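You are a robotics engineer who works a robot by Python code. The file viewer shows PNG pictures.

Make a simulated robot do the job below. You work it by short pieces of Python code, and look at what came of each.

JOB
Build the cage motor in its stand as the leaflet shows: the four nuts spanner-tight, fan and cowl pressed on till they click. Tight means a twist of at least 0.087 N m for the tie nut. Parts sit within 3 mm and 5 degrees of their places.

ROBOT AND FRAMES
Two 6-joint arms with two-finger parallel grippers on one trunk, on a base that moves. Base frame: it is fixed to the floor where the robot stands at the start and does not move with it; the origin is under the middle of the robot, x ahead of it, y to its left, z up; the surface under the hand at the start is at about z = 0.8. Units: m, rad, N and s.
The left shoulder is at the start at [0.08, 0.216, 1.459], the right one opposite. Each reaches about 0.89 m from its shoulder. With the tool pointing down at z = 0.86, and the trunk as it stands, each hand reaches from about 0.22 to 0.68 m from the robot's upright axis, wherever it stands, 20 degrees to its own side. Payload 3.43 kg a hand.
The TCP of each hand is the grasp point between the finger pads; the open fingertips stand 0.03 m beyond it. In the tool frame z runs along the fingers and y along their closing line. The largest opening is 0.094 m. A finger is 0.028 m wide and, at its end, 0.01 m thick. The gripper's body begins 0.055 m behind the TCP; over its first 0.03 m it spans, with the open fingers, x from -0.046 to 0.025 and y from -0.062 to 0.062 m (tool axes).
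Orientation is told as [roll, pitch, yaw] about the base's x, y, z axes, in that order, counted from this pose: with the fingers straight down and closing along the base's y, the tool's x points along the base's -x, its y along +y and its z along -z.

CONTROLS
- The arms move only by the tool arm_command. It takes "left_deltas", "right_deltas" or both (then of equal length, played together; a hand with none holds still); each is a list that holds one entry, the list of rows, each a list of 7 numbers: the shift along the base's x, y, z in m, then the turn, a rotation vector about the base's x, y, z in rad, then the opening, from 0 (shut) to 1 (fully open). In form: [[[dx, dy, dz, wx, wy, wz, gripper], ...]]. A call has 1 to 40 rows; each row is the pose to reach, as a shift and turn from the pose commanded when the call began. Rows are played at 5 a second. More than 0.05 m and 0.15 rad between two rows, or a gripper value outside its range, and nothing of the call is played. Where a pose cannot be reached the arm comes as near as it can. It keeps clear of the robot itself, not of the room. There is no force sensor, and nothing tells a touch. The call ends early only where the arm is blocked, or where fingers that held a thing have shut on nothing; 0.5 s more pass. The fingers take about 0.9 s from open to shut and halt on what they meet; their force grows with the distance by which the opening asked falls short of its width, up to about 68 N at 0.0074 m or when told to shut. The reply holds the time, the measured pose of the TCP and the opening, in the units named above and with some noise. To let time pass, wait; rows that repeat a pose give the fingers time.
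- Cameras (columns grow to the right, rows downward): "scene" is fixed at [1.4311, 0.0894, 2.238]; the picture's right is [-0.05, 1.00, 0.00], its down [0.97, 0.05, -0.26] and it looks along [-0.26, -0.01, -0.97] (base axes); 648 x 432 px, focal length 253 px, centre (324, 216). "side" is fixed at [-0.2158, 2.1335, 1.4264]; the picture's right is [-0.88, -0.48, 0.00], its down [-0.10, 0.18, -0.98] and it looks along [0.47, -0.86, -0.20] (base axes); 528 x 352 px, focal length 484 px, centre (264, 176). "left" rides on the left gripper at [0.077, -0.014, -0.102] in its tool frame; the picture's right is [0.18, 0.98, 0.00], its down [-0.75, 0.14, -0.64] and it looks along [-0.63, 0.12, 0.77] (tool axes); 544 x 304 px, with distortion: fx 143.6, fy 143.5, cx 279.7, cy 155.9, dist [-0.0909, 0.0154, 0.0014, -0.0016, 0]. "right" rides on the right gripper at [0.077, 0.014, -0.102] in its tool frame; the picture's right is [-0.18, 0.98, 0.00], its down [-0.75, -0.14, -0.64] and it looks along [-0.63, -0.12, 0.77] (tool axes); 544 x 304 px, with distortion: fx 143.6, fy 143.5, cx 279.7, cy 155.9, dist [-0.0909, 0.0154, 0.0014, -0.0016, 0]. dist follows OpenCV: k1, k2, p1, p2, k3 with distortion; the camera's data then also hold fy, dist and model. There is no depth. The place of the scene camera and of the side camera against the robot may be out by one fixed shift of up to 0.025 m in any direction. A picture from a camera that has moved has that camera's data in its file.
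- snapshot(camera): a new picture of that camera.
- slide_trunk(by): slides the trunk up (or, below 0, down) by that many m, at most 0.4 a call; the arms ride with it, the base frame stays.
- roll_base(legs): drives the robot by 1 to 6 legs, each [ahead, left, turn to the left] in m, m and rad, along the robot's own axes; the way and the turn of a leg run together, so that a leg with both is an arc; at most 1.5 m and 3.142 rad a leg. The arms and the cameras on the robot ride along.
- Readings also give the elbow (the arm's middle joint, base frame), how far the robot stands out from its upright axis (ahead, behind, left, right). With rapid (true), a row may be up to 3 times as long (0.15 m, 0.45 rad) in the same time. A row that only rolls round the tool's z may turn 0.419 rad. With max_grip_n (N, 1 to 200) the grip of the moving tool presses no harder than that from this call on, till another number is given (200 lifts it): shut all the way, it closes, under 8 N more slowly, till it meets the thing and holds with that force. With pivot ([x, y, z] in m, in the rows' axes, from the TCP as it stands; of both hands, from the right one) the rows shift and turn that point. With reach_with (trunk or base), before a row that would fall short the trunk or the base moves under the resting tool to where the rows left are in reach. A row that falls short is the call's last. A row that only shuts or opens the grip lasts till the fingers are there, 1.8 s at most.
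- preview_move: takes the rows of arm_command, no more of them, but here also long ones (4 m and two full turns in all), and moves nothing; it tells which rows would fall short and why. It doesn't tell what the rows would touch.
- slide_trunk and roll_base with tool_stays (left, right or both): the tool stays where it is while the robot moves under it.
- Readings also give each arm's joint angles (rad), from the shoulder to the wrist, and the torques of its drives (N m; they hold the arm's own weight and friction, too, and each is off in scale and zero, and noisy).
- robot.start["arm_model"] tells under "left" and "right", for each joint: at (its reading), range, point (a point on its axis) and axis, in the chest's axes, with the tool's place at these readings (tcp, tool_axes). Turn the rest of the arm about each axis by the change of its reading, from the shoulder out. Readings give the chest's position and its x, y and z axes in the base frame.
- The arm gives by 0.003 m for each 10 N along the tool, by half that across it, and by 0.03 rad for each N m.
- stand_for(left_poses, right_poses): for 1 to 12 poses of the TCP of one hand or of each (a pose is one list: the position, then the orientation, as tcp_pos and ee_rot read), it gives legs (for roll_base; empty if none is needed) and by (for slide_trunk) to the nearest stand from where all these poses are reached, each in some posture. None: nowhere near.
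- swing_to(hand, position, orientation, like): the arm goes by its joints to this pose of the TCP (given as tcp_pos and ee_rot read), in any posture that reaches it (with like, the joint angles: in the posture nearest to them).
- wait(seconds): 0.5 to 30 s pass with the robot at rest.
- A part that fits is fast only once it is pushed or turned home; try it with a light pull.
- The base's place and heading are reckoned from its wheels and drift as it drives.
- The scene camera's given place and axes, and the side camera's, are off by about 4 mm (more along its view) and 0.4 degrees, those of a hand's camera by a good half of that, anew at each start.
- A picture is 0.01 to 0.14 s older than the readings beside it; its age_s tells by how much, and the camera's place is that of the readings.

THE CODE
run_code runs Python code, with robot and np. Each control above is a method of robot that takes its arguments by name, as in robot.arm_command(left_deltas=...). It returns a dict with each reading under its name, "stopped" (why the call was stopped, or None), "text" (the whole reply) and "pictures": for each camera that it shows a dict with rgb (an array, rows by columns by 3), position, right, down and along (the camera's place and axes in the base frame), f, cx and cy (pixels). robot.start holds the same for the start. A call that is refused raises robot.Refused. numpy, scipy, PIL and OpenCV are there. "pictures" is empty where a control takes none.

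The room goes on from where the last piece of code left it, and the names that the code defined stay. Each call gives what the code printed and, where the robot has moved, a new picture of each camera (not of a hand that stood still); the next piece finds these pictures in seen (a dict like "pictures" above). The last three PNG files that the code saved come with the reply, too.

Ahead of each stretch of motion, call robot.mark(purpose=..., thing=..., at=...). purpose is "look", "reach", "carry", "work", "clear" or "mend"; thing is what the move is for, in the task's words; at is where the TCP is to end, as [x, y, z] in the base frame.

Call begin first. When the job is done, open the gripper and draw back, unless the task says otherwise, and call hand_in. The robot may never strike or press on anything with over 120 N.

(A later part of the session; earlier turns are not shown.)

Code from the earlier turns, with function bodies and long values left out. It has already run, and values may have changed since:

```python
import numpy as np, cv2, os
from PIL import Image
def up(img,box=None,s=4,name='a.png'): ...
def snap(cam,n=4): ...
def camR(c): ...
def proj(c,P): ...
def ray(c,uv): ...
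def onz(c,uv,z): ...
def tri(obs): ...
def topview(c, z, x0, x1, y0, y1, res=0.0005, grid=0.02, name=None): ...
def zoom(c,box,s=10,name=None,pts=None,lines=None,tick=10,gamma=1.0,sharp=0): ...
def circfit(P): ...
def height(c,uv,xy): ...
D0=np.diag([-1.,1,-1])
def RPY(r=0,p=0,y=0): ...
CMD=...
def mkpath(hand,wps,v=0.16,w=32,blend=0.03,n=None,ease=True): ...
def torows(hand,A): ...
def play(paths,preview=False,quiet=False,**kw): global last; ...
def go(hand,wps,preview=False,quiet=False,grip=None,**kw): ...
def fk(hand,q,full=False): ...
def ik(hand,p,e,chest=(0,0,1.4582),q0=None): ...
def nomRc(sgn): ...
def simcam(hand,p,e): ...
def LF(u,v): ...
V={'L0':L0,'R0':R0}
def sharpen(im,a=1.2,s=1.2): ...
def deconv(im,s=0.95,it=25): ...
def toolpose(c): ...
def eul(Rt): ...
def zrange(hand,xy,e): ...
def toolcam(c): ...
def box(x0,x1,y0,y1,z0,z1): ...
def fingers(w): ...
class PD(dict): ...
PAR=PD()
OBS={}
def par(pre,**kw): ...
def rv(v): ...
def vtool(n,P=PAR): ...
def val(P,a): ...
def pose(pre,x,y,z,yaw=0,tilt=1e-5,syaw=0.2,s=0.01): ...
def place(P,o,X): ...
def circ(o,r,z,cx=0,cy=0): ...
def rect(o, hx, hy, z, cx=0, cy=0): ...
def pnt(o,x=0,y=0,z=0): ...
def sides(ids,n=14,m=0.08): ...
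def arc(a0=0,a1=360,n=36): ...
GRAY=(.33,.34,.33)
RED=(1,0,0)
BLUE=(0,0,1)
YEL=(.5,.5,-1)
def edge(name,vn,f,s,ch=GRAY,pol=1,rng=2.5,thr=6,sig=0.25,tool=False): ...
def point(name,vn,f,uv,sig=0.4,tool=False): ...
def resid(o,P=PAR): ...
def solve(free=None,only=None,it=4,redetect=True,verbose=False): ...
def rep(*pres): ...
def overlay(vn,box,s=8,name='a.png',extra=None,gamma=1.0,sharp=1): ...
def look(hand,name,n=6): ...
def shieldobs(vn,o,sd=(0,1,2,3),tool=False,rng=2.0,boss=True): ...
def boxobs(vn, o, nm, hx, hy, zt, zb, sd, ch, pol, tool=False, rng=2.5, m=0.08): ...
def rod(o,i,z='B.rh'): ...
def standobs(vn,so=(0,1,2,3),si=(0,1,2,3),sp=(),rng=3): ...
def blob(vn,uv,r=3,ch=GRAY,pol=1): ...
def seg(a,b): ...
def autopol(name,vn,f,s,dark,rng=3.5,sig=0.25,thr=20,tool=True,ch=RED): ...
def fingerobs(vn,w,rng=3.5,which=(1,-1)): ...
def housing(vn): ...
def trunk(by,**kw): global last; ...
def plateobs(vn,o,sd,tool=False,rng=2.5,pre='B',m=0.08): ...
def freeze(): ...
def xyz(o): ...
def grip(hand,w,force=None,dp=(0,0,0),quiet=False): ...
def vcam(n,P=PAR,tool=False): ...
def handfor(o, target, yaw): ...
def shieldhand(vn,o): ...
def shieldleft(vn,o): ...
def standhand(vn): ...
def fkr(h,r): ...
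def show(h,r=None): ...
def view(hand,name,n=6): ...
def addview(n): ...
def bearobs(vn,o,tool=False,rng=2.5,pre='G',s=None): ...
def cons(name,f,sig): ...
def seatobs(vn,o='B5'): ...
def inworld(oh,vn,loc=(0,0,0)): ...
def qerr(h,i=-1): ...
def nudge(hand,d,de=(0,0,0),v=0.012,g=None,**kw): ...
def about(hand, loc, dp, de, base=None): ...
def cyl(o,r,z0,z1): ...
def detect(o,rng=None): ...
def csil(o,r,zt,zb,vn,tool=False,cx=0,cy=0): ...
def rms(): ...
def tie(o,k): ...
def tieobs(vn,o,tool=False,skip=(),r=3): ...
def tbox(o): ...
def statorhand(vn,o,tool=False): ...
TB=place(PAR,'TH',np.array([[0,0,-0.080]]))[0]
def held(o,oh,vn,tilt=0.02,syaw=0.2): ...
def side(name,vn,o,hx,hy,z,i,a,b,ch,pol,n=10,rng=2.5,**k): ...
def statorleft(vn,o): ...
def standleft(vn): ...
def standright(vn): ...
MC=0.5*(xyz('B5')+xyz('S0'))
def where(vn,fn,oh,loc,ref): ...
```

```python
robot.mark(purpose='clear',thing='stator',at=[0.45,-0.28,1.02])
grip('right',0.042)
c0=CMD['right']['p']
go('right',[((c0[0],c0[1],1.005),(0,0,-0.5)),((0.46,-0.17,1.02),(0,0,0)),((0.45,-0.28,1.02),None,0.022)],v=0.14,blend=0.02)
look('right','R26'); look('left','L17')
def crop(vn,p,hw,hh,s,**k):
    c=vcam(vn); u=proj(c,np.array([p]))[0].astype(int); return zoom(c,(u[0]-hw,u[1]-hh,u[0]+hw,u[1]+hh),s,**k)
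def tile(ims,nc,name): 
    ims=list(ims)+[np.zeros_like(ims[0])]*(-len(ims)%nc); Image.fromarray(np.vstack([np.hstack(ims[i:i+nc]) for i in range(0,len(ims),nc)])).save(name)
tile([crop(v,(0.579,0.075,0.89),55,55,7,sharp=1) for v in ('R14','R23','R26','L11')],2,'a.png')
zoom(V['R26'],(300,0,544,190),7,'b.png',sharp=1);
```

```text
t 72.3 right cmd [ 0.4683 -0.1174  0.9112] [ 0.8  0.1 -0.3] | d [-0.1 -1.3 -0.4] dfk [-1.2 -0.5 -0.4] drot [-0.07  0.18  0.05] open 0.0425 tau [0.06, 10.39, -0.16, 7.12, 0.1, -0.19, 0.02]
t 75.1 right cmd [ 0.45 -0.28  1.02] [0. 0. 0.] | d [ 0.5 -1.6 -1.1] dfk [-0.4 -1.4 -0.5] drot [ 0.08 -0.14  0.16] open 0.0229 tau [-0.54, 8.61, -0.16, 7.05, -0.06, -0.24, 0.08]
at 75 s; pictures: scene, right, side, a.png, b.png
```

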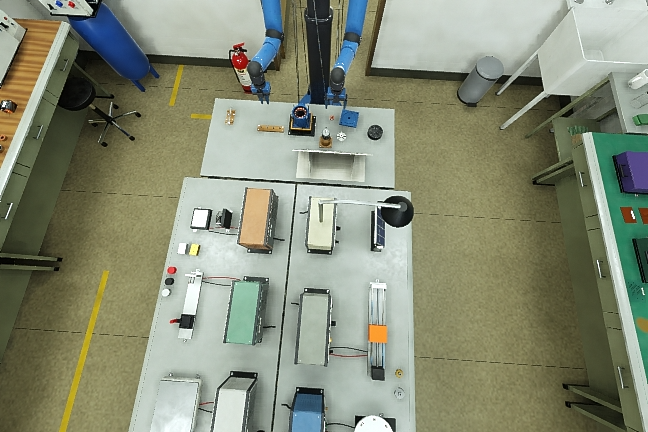

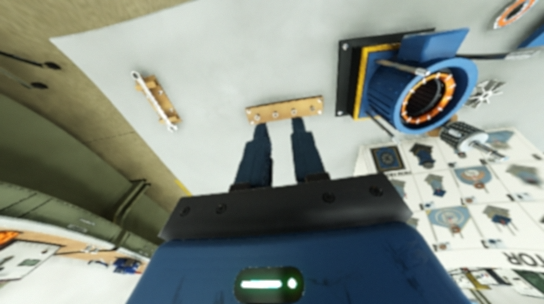

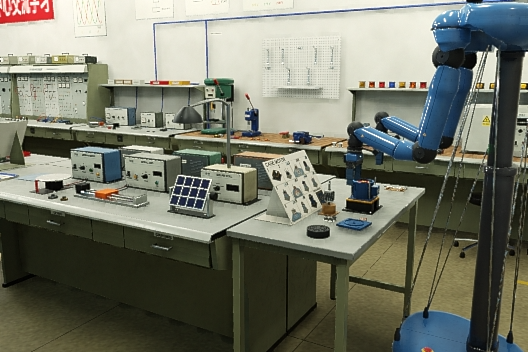

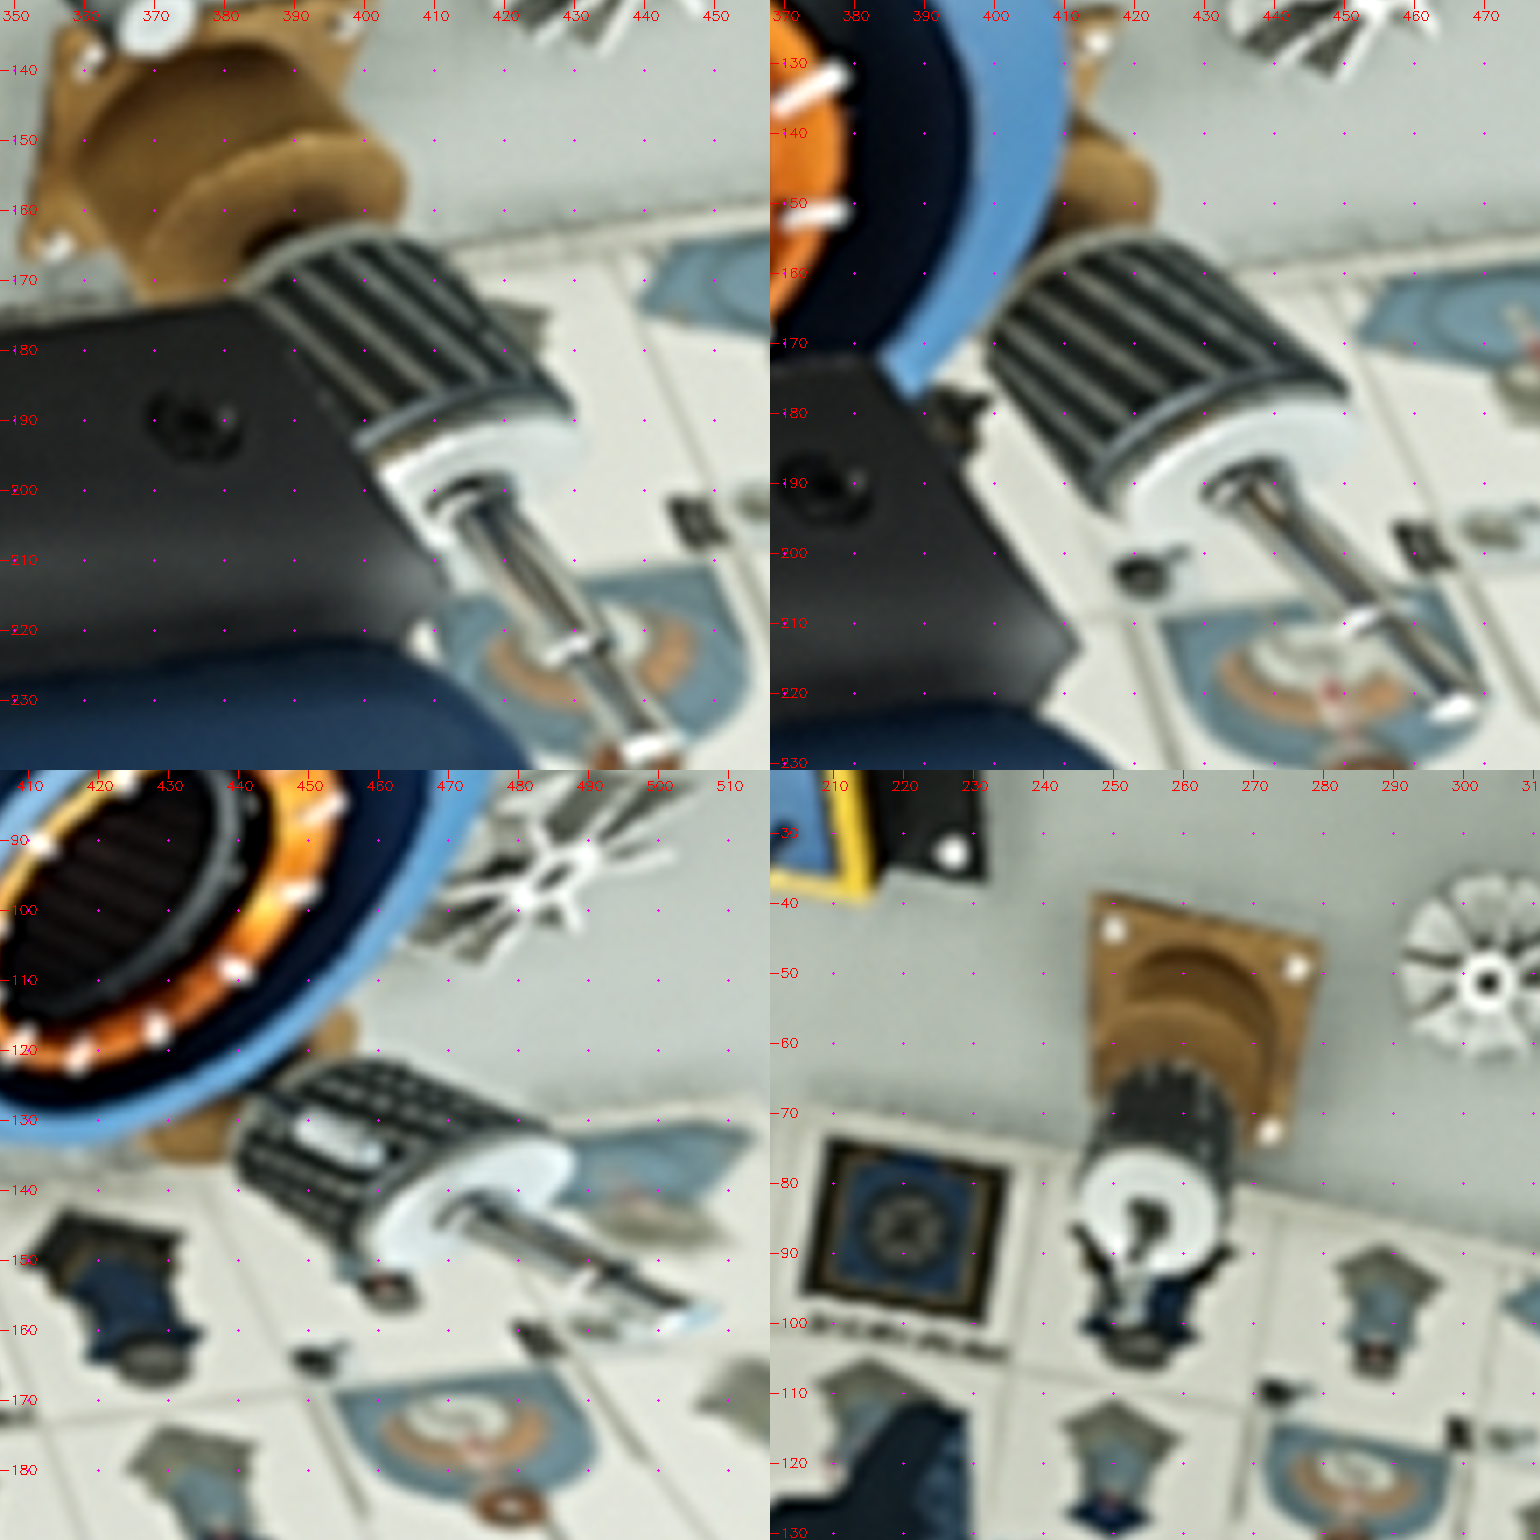

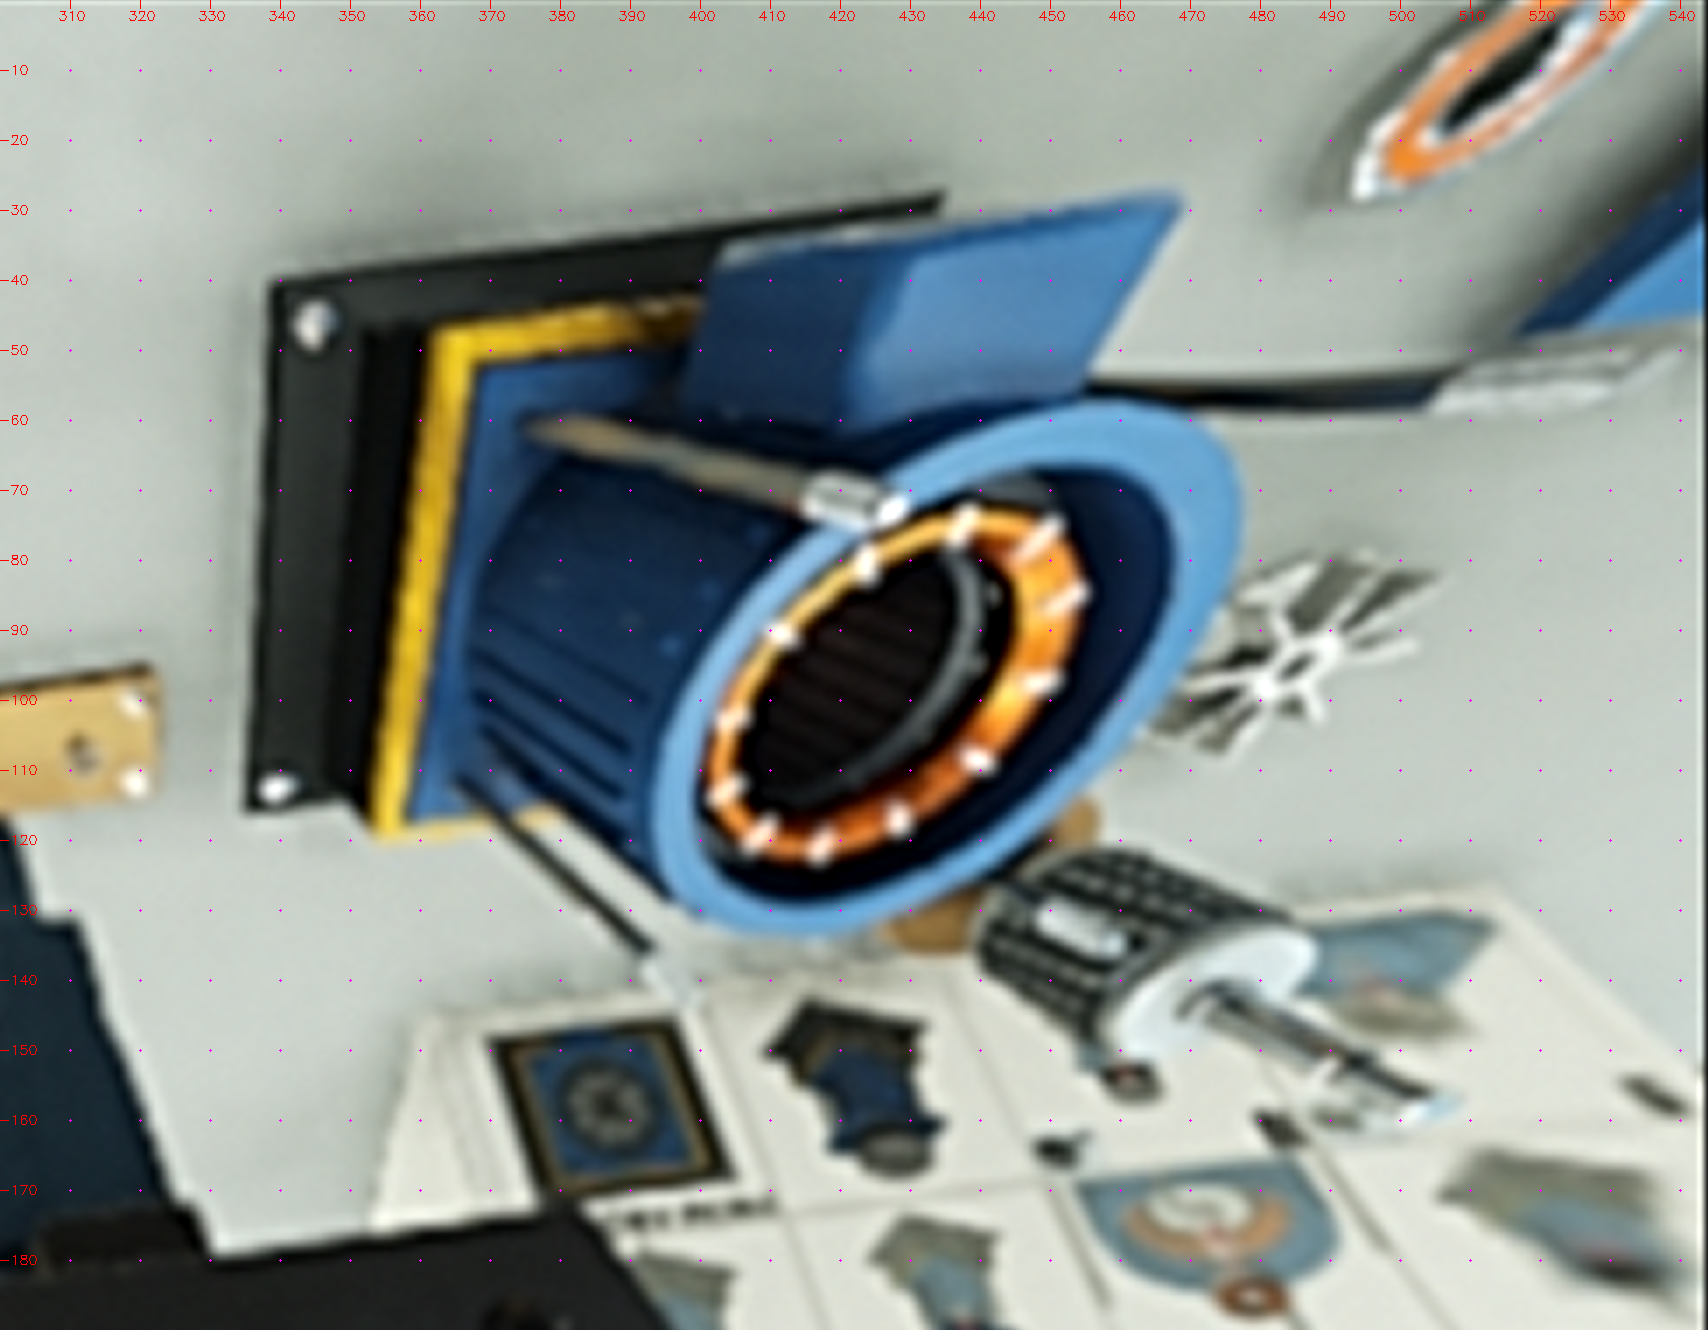

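```python
CMD['right']['p']=CMD['right']['p']+[0,-0.001,-0.0005]
par('R',r=0.0235,zs=0.034,zt=0.050,zb=-0.05,zc=0.004)
pose('R0',0.579,0.075,0.905,syaw=1e-5)
for vn,a,b,c_ in (('R14',(440.3,236.5),(429.5,222.5),(413.5,197.8)),('R23',(465.3,221.8),(452.8,209.5),(434.7,187.5)),('R26',(504,157.8),(491.3,152.2),(472.6,141.8))):
    point('R0top',vn,pnt('R0',0,0,'R.zt'),a,0.7); point('R0st',vn,pnt('R0',0,0,'R.zs'),b,1.0); point('R0c',vn,pnt('R0'),c_,1.0)
point('R0c','L0',pnt('R0'),(261.2,142),0.6); point('R0c','L11',pnt('R0'),(255.3,84),0.6); point('R0top','L0',pnt('R0',0,0,'R.zt'),(256.8,161),1.0)
pose('T3',*xyz('T2'),-1.2)
def statorside(vn,o='T3'):
    if vn[0]=='L': statorleft(vn,o); standleft(vn); return
    edge(o+'ro',vn,circ(o,'T.ro',0),np.r_[arc(-30,10,8),arc(100,140,8)],RED,-1,3); edge(o+'ro2',vn,circ(o,'T.ro',0),np.r_[arc(235,300,12),arc(175,200,6)],(0,1,0),1,3)
    edge(o+'ri',vn,circ(o,'T.ri',0),arc(-130,195,40),BLUE,-1,3); tieobs(vn,o,r=4); standside(vn)
def standside(vn):
    standobs(vn,(3,),(3,),(3,)); side('S0bp2',vn,'S0','S.px','S.py','S.pz',2,.3,.97,GRAY,-1); side('S0ro2',vn,'S0','S.ho','S.ho',lambda P:-P['S.rt'],2,.55,.95,YEL,1); side('S0ri2',vn,'S0','S.hi','S.hi',0,2,.6,.95,RED,-1)
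statorside('R26'); statorside('L17'); fingerobs('R26',0.0229); 
for k in ('R26:Fn1','R26:Fn-1'): OBS.pop(k)
solve(verbose=['R0top','R0st','R0c']); rep('R','R0','T2','T3','B5','S0','mleft','mright','F'); freeze()
for z in (1.06,1.08,1.09,1.1):
  for pt in (0,-10,-15,-20): print(z,pt,ik('left',(0.469,-0.081,z),(0,pt,0),chest=(0,0,1.5035))[0],end='; ')
tile([crop(v,(0.579,0.075,0.89),55,55,7,sharp=1,lines=cyl('R0','R.r',0,'R.zb')+cyl('R0',0.006,'R.zs','R.zc')+cyl('R0',0.005,'R.zt','R.zs')+cyl('R0',0.03,-0.064,-0.102)) for v in ('R14','R23','L10','L11')],2,'a.png')
```

```text
R14:R0top n2 0.50; R14:R0st n2 0.46; R14:R0c n2 1.16; R23:R0top n2 0.45; R23:R0st n2 0.48; R23:R0c n2 1.04; R26:R0top n2 0.08; R26:R0st n2 0.07; R26:R0c n2 0.86; L0:R0c n2 0.31; L11:R0c n2 0.24; L0:R0top n2 0.75
R r=23.50(0.00) zs=31.32(0.99) zt=46.67(0.88) zb=-50.00(0.00) zc=4.00(0.00)
R0 x=581.72(0.72) y=76.03(0.63) z=910.57(0.96)
T2 x=468.97(0.20) y=-81.58(0.16) z=938.71(0.41) c=-1.23(0.13) a=0.19(0.12) b=0.00(0.09)
T3 x=469.09(0.21) y=-81.65(0.17) z=939.06(0.42) c=-1.36(0.30)
B5 x=468.99(0.19) y=-80.97(0.13) z=859.26(0.41) c=-1.23(0.05)
S0 x=468.40(0.18) y=-80.87(0.13) z=855.08(0.40) c=-1.24(0.03)
mleft x=-2.22(0.15) y=2.42(0.12) z=4.16(0.37) a=0.05(0.04) b=0.19(0.04) c=-0.27(0.04)
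mright x=-5.48(0.15) y=-1.84(0.09) z=8.59(0.37) a=-0.01(0.03) b=0.25(0.04) c=0.33(0.04)
F e=0.10(0.06) hx=13.82(0.06) z=29.82(0.34) hz=-54.38(0.47) hxx=22.76(0.39) s1=21.89(0.19) s2=39.79(0.31) sz=-62.96(0.43)
1.06 0 True; 1.06 -10 True; 1.06 -15 True; 1.06 -20 True; 1.08 0 True; 1.08 -10 True; 1.08 -15 True; 1.08 -20 True; 1.09 0 False; 1.09 -10 True; 1.09 -15 True; 1.09 -20 True; 1.1 0 False; 1.1 -10 True; 1.1 -15 True; 1.1 -20 True;
at 75 s; pictures: a.png
```

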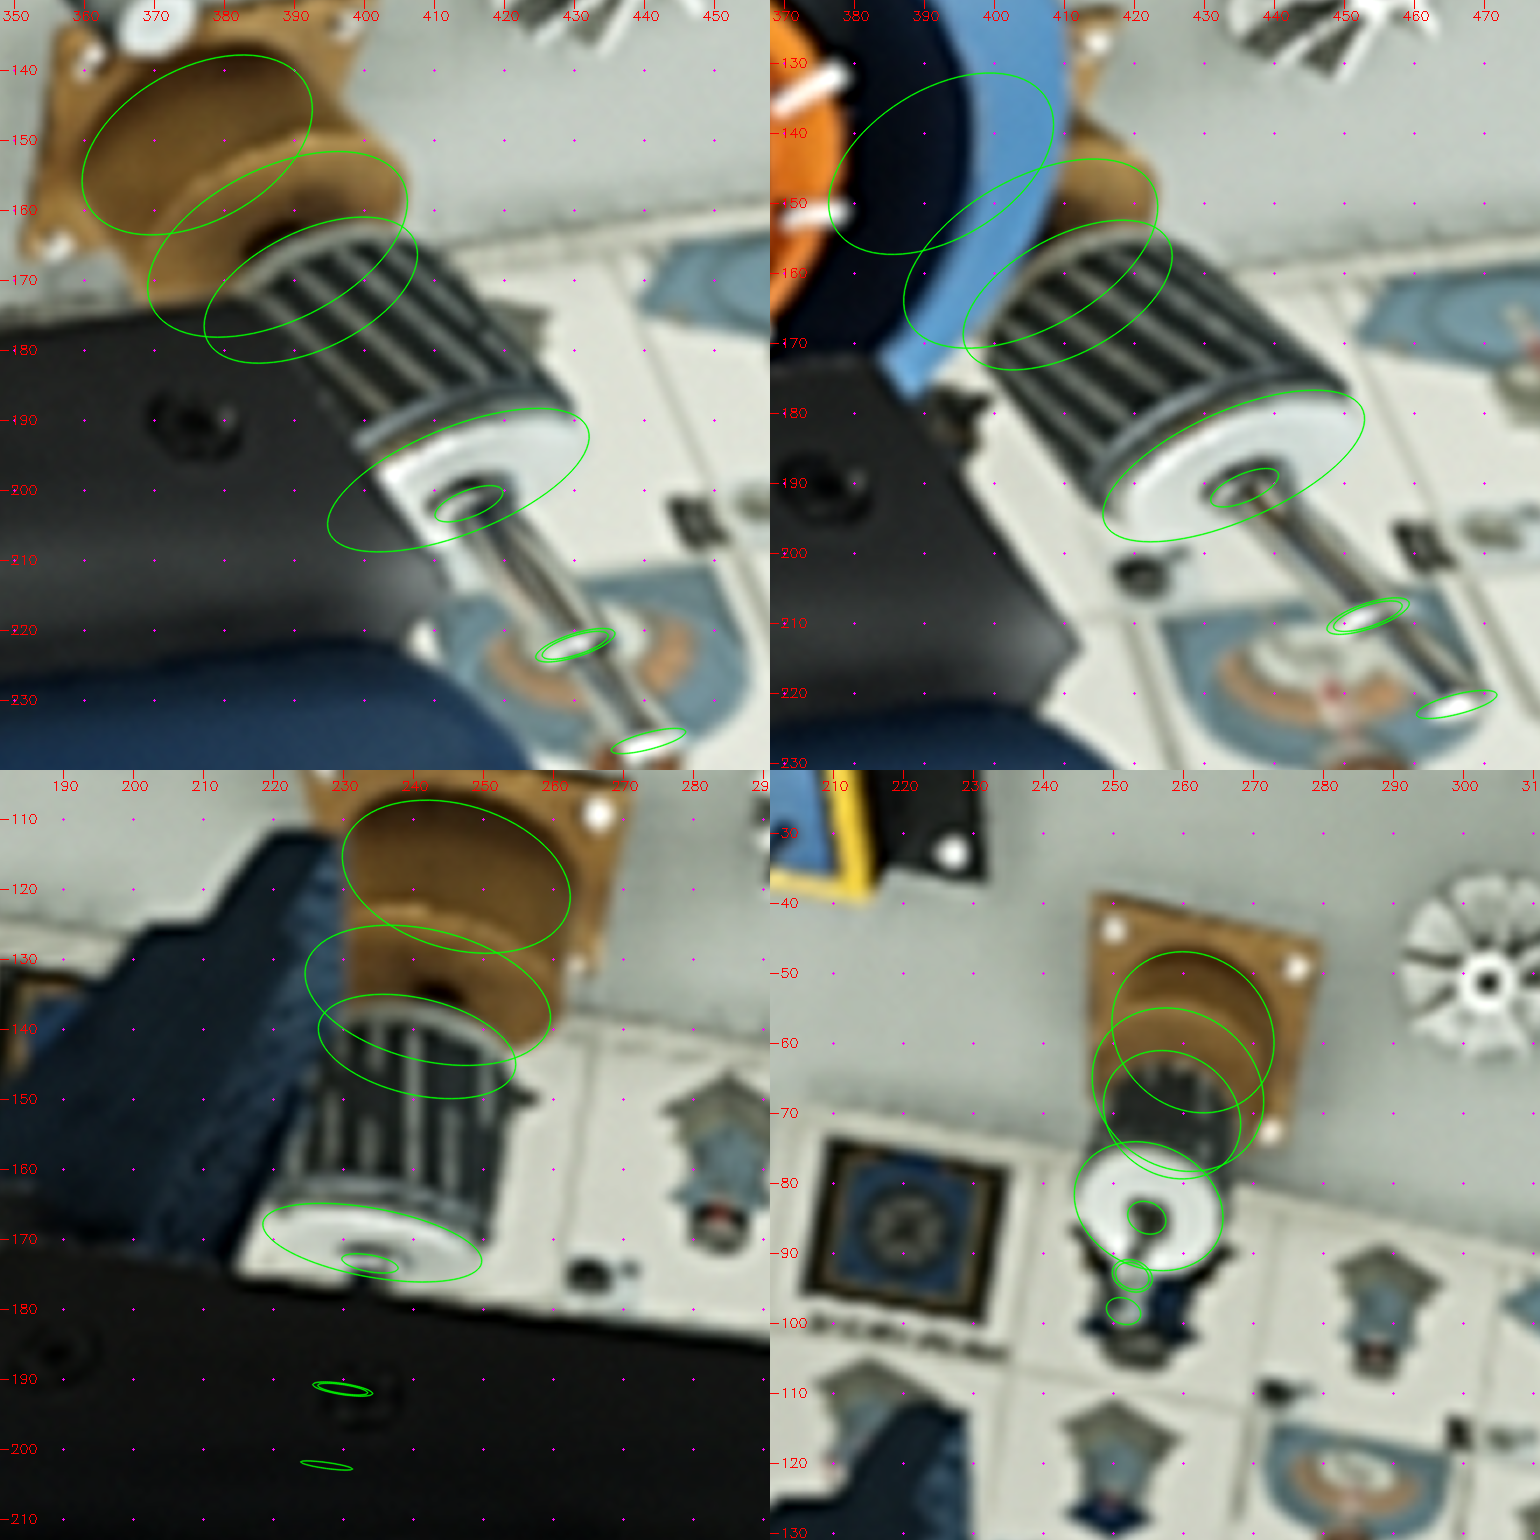

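```python
CMD['left']['p']=CMD['left']['p']+[0,0.0006,0.0012]
r0=xyz('R0'); pg=np.array([r0[0]-0.0047,r0[1],0.9488])
robot.mark(purpose='reach',thing='rotor',at=list(pg))
go('left',[(pg+[-0.02,0.002,0.052],(0,-15,0),0.036),(pg+[-0.004,0,0.028],)],v=0.12,blend=0.02)
look('left','L18'); look('right','R27')
tile([crop(v,(0.581,0.076,0.915),50,45,8,sharp=1,lines=cyl('R0','R.r',0,0)+cyl('R0',0.006,'R.zs','R.zc')+cyl('R0',0.005,'R.zt','R.zs')) for v in ('L18','R27')],2,'a.png')
```

```text
t 77.2 left cmd [0.573  0.076  0.9768] [  0. -15.   0.] | d [-0.   1.3  2.2] dfk [-0.6  1.5  1.8] drot [0.2  0.1  0.11] open 0.0358 tau [0.06, 14.58, -0.58, 6.59, 0.09, 0.17, 0.07]
at 77 s; pictures: scene, left, side, a.png
```

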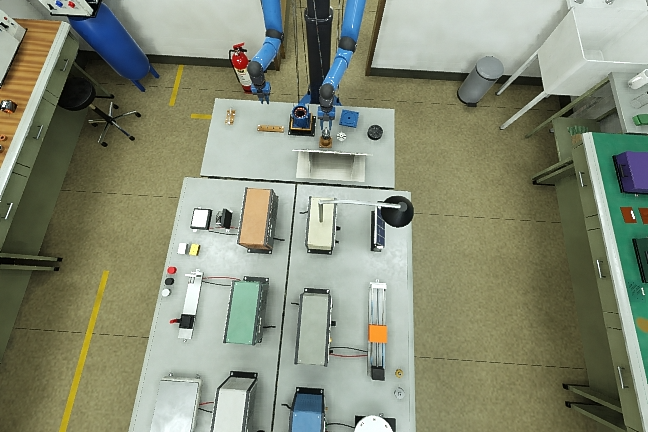

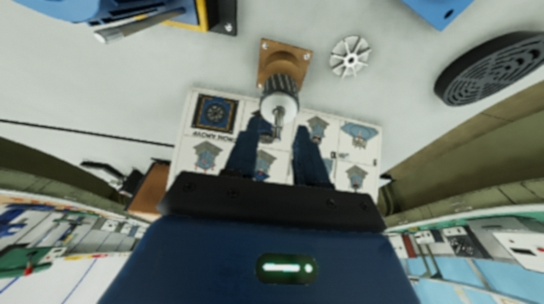

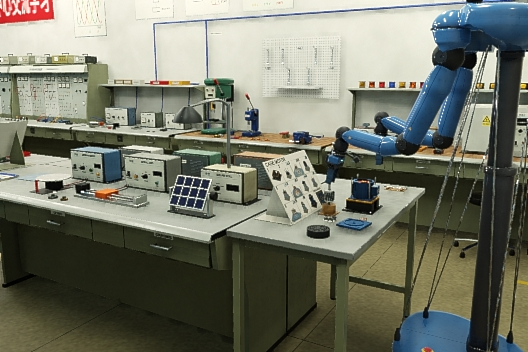

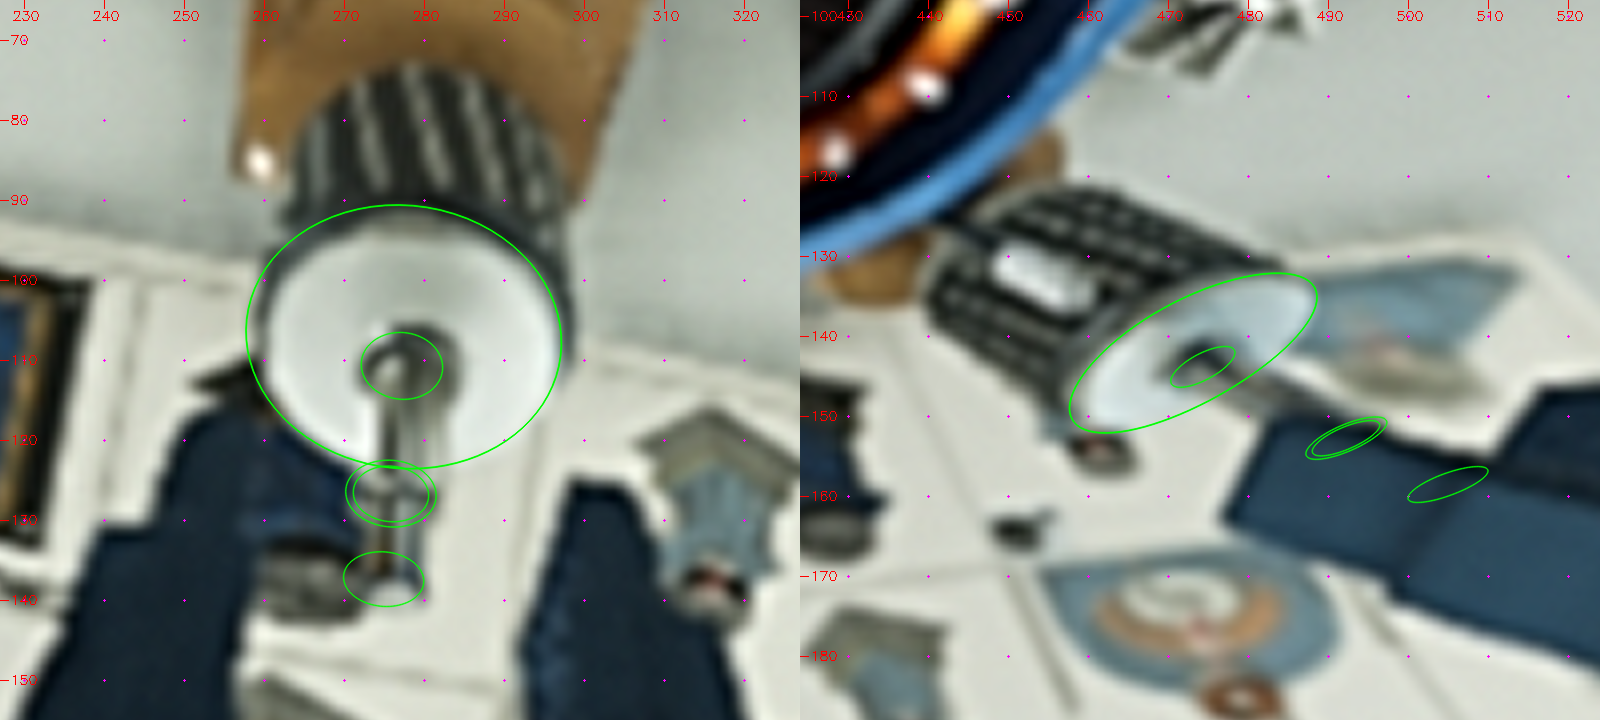

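```python
par('R',rd=0.0215)
def rotortop(vn,o,tool=False,a=(70,290)): edge(o+'rd',vn,circ(o,'R.rd',0),arc(*a,24),RED,1,3,thr=30,tool=tool)
rotortop('L18','R0'); rotortop('L0','R0'); rotortop('L11','R0'); rotortop('L10','R0',a=(110,260)); rotortop('R23','R0',a=(150,300)); rotortop('R26','R0',a=(170,310))
for vn in ('R14','R23','R26'): OBS.pop(vn+':R0c')
point('R0top','L18',pnt('R0',0,0,'R.zt'),(276,140.2),1.0)
solve(verbose=[':R0']); rep('R','R0'); freeze(); r0=xyz('R0'); err=vtool('L18')[0]-CMD['left']['p']; print(err*1000)
pg=np.array([r0[0]-0.0047,r0[1],r0[2]+0.0385])-err*[0.5,1,0.8]
go('left',[(pg,None,0.026)],v=0.05)
look('left','L19',3)
r=grip('left',0,200)
assert 0.006<r['left_opening']<0.014
look('left','L20')
tile([crop(v,(0.581,0.076,0.915),50,45,8,sharp=1,lines=cyl('R0','R.rd',0,0)) for v in ('L19','L20')],2,'a.png')
```

```text
R14:R0top n2 0.67; R14:R0st n2 0.69; R23:R0top n2 0.79; R23:R0st n2 0.70; R26:R0top n2 0.15; R26:R0st n2 0.07; L0:R0c n2 0.39; L11:R0c n2 0.19; L0:R0top n2 1.13; L18:R0rd n24 0.43; L0:R0rd n23 0.22; L11:R0rd n23 0.14; L10:R0rd n21 0.14; R23:R0rd n24 0.33; R26:R0rd n24 0.21; L18:R0top n2 1.31
R r=23.50(0.00) zs=30.57(0.63) zt=46.09(0.39) zb=-50.00(0.00) zc=4.00(0.00) rd=21.14(0.09)
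R0 x=582.19(0.33) y=76.86(0.24) z=910.99(0.42)
[0.6144 0.7447 1.3496]
t 78.9 left cmd [0.5772 0.0761 0.9484] [  0. -15.   0.] | d [ 0.9  0.6 -0. ] dfk [0.2 1.  0.9] drot [0.29 0.17 0.16] open 0.0247 tau [-0.09, 15.06, -0.38, 6.71, 0.01, 0.06, 0.04]
t 79.5 left cmd [0.5772 0.0761 0.9484] [  0. -15.   0.] | d [ 1.3 -1.   1.1] dfk [-0.3  0.2  1.5] drot [0.24 0.12 0.17] open 0.0106 tau [-0.29, 15.61, -0.46, 6.36, 0.04, 0.12, 0.06]
at 80 s; pictures: scene, left, side, a.png
```

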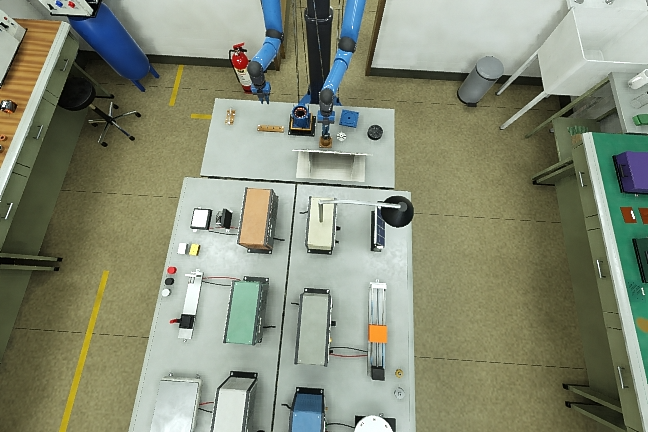

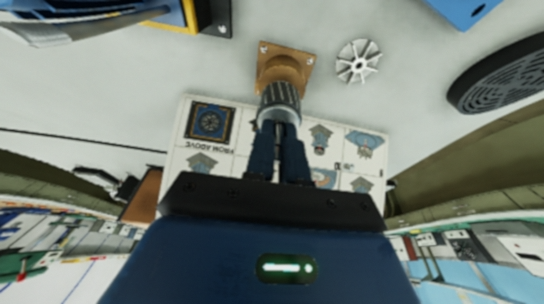

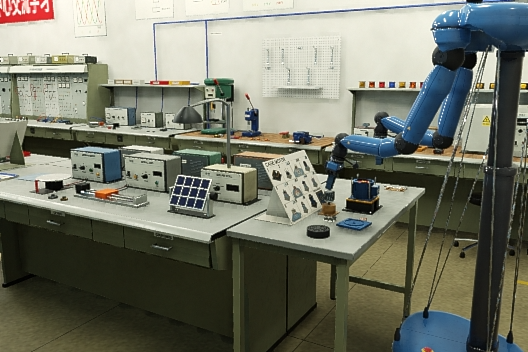

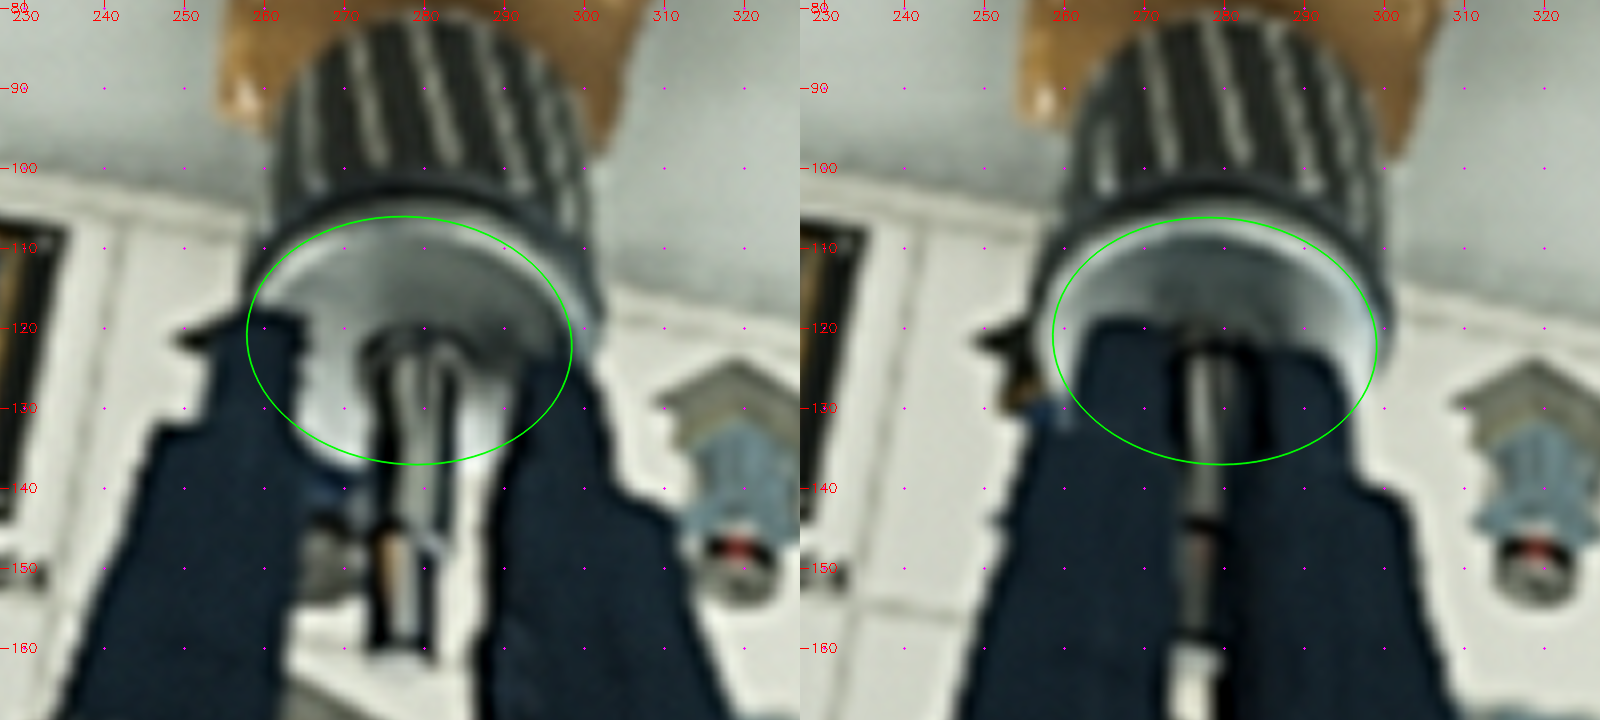

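```python
MC=np.array([0.4688,-0.0812,PAR['B5.z']]); c0=CMD['left']['p'].copy()
robot.mark(purpose='carry',thing='rotor',at=[MC[0]-0.0047,MC[1],0.962])
W=[(c0+[0,0,0.06],),(c0+[-0.01,-0.005,0.13],),((0.51,0.04,1.108),),((MC[0]-0.002,-0.02,1.108),),((MC[0]-0.005,MC[1]-0.0005,1.106),),((MC[0]-0.005,MC[1]-0.0005,1.088),)]
A=mkpath('left',W,v=0.085,blend=0.016); r=play({'left':A},preview=True)
assert 'every row' in r['text']
play({'left':A})
look('left','L21'); look('right','R28')
zoom(V['L21'],(200,0,360,170),8,'a.png',sharp=1,gamma=.7); zoom(V['R28'],(380,30,544,170),9,'b.png',sharp=1,gamma=.8);
```

```text
24 every row is in reach
t 85.3 left cmd [ 0.4638 -0.0817  1.088 ] [  0. -15.   0.] | d [-0.7  0.8  0.9] dfk [-2.9  1.4  1.3] drot [0.23 0.27 0.08] open 0.0106 tau [0.37, 18.93, -0.54, 8.76, -0.44, 0.46, 0.07]
at 85 s; pictures: scene, left, side, a.png, b.png
```

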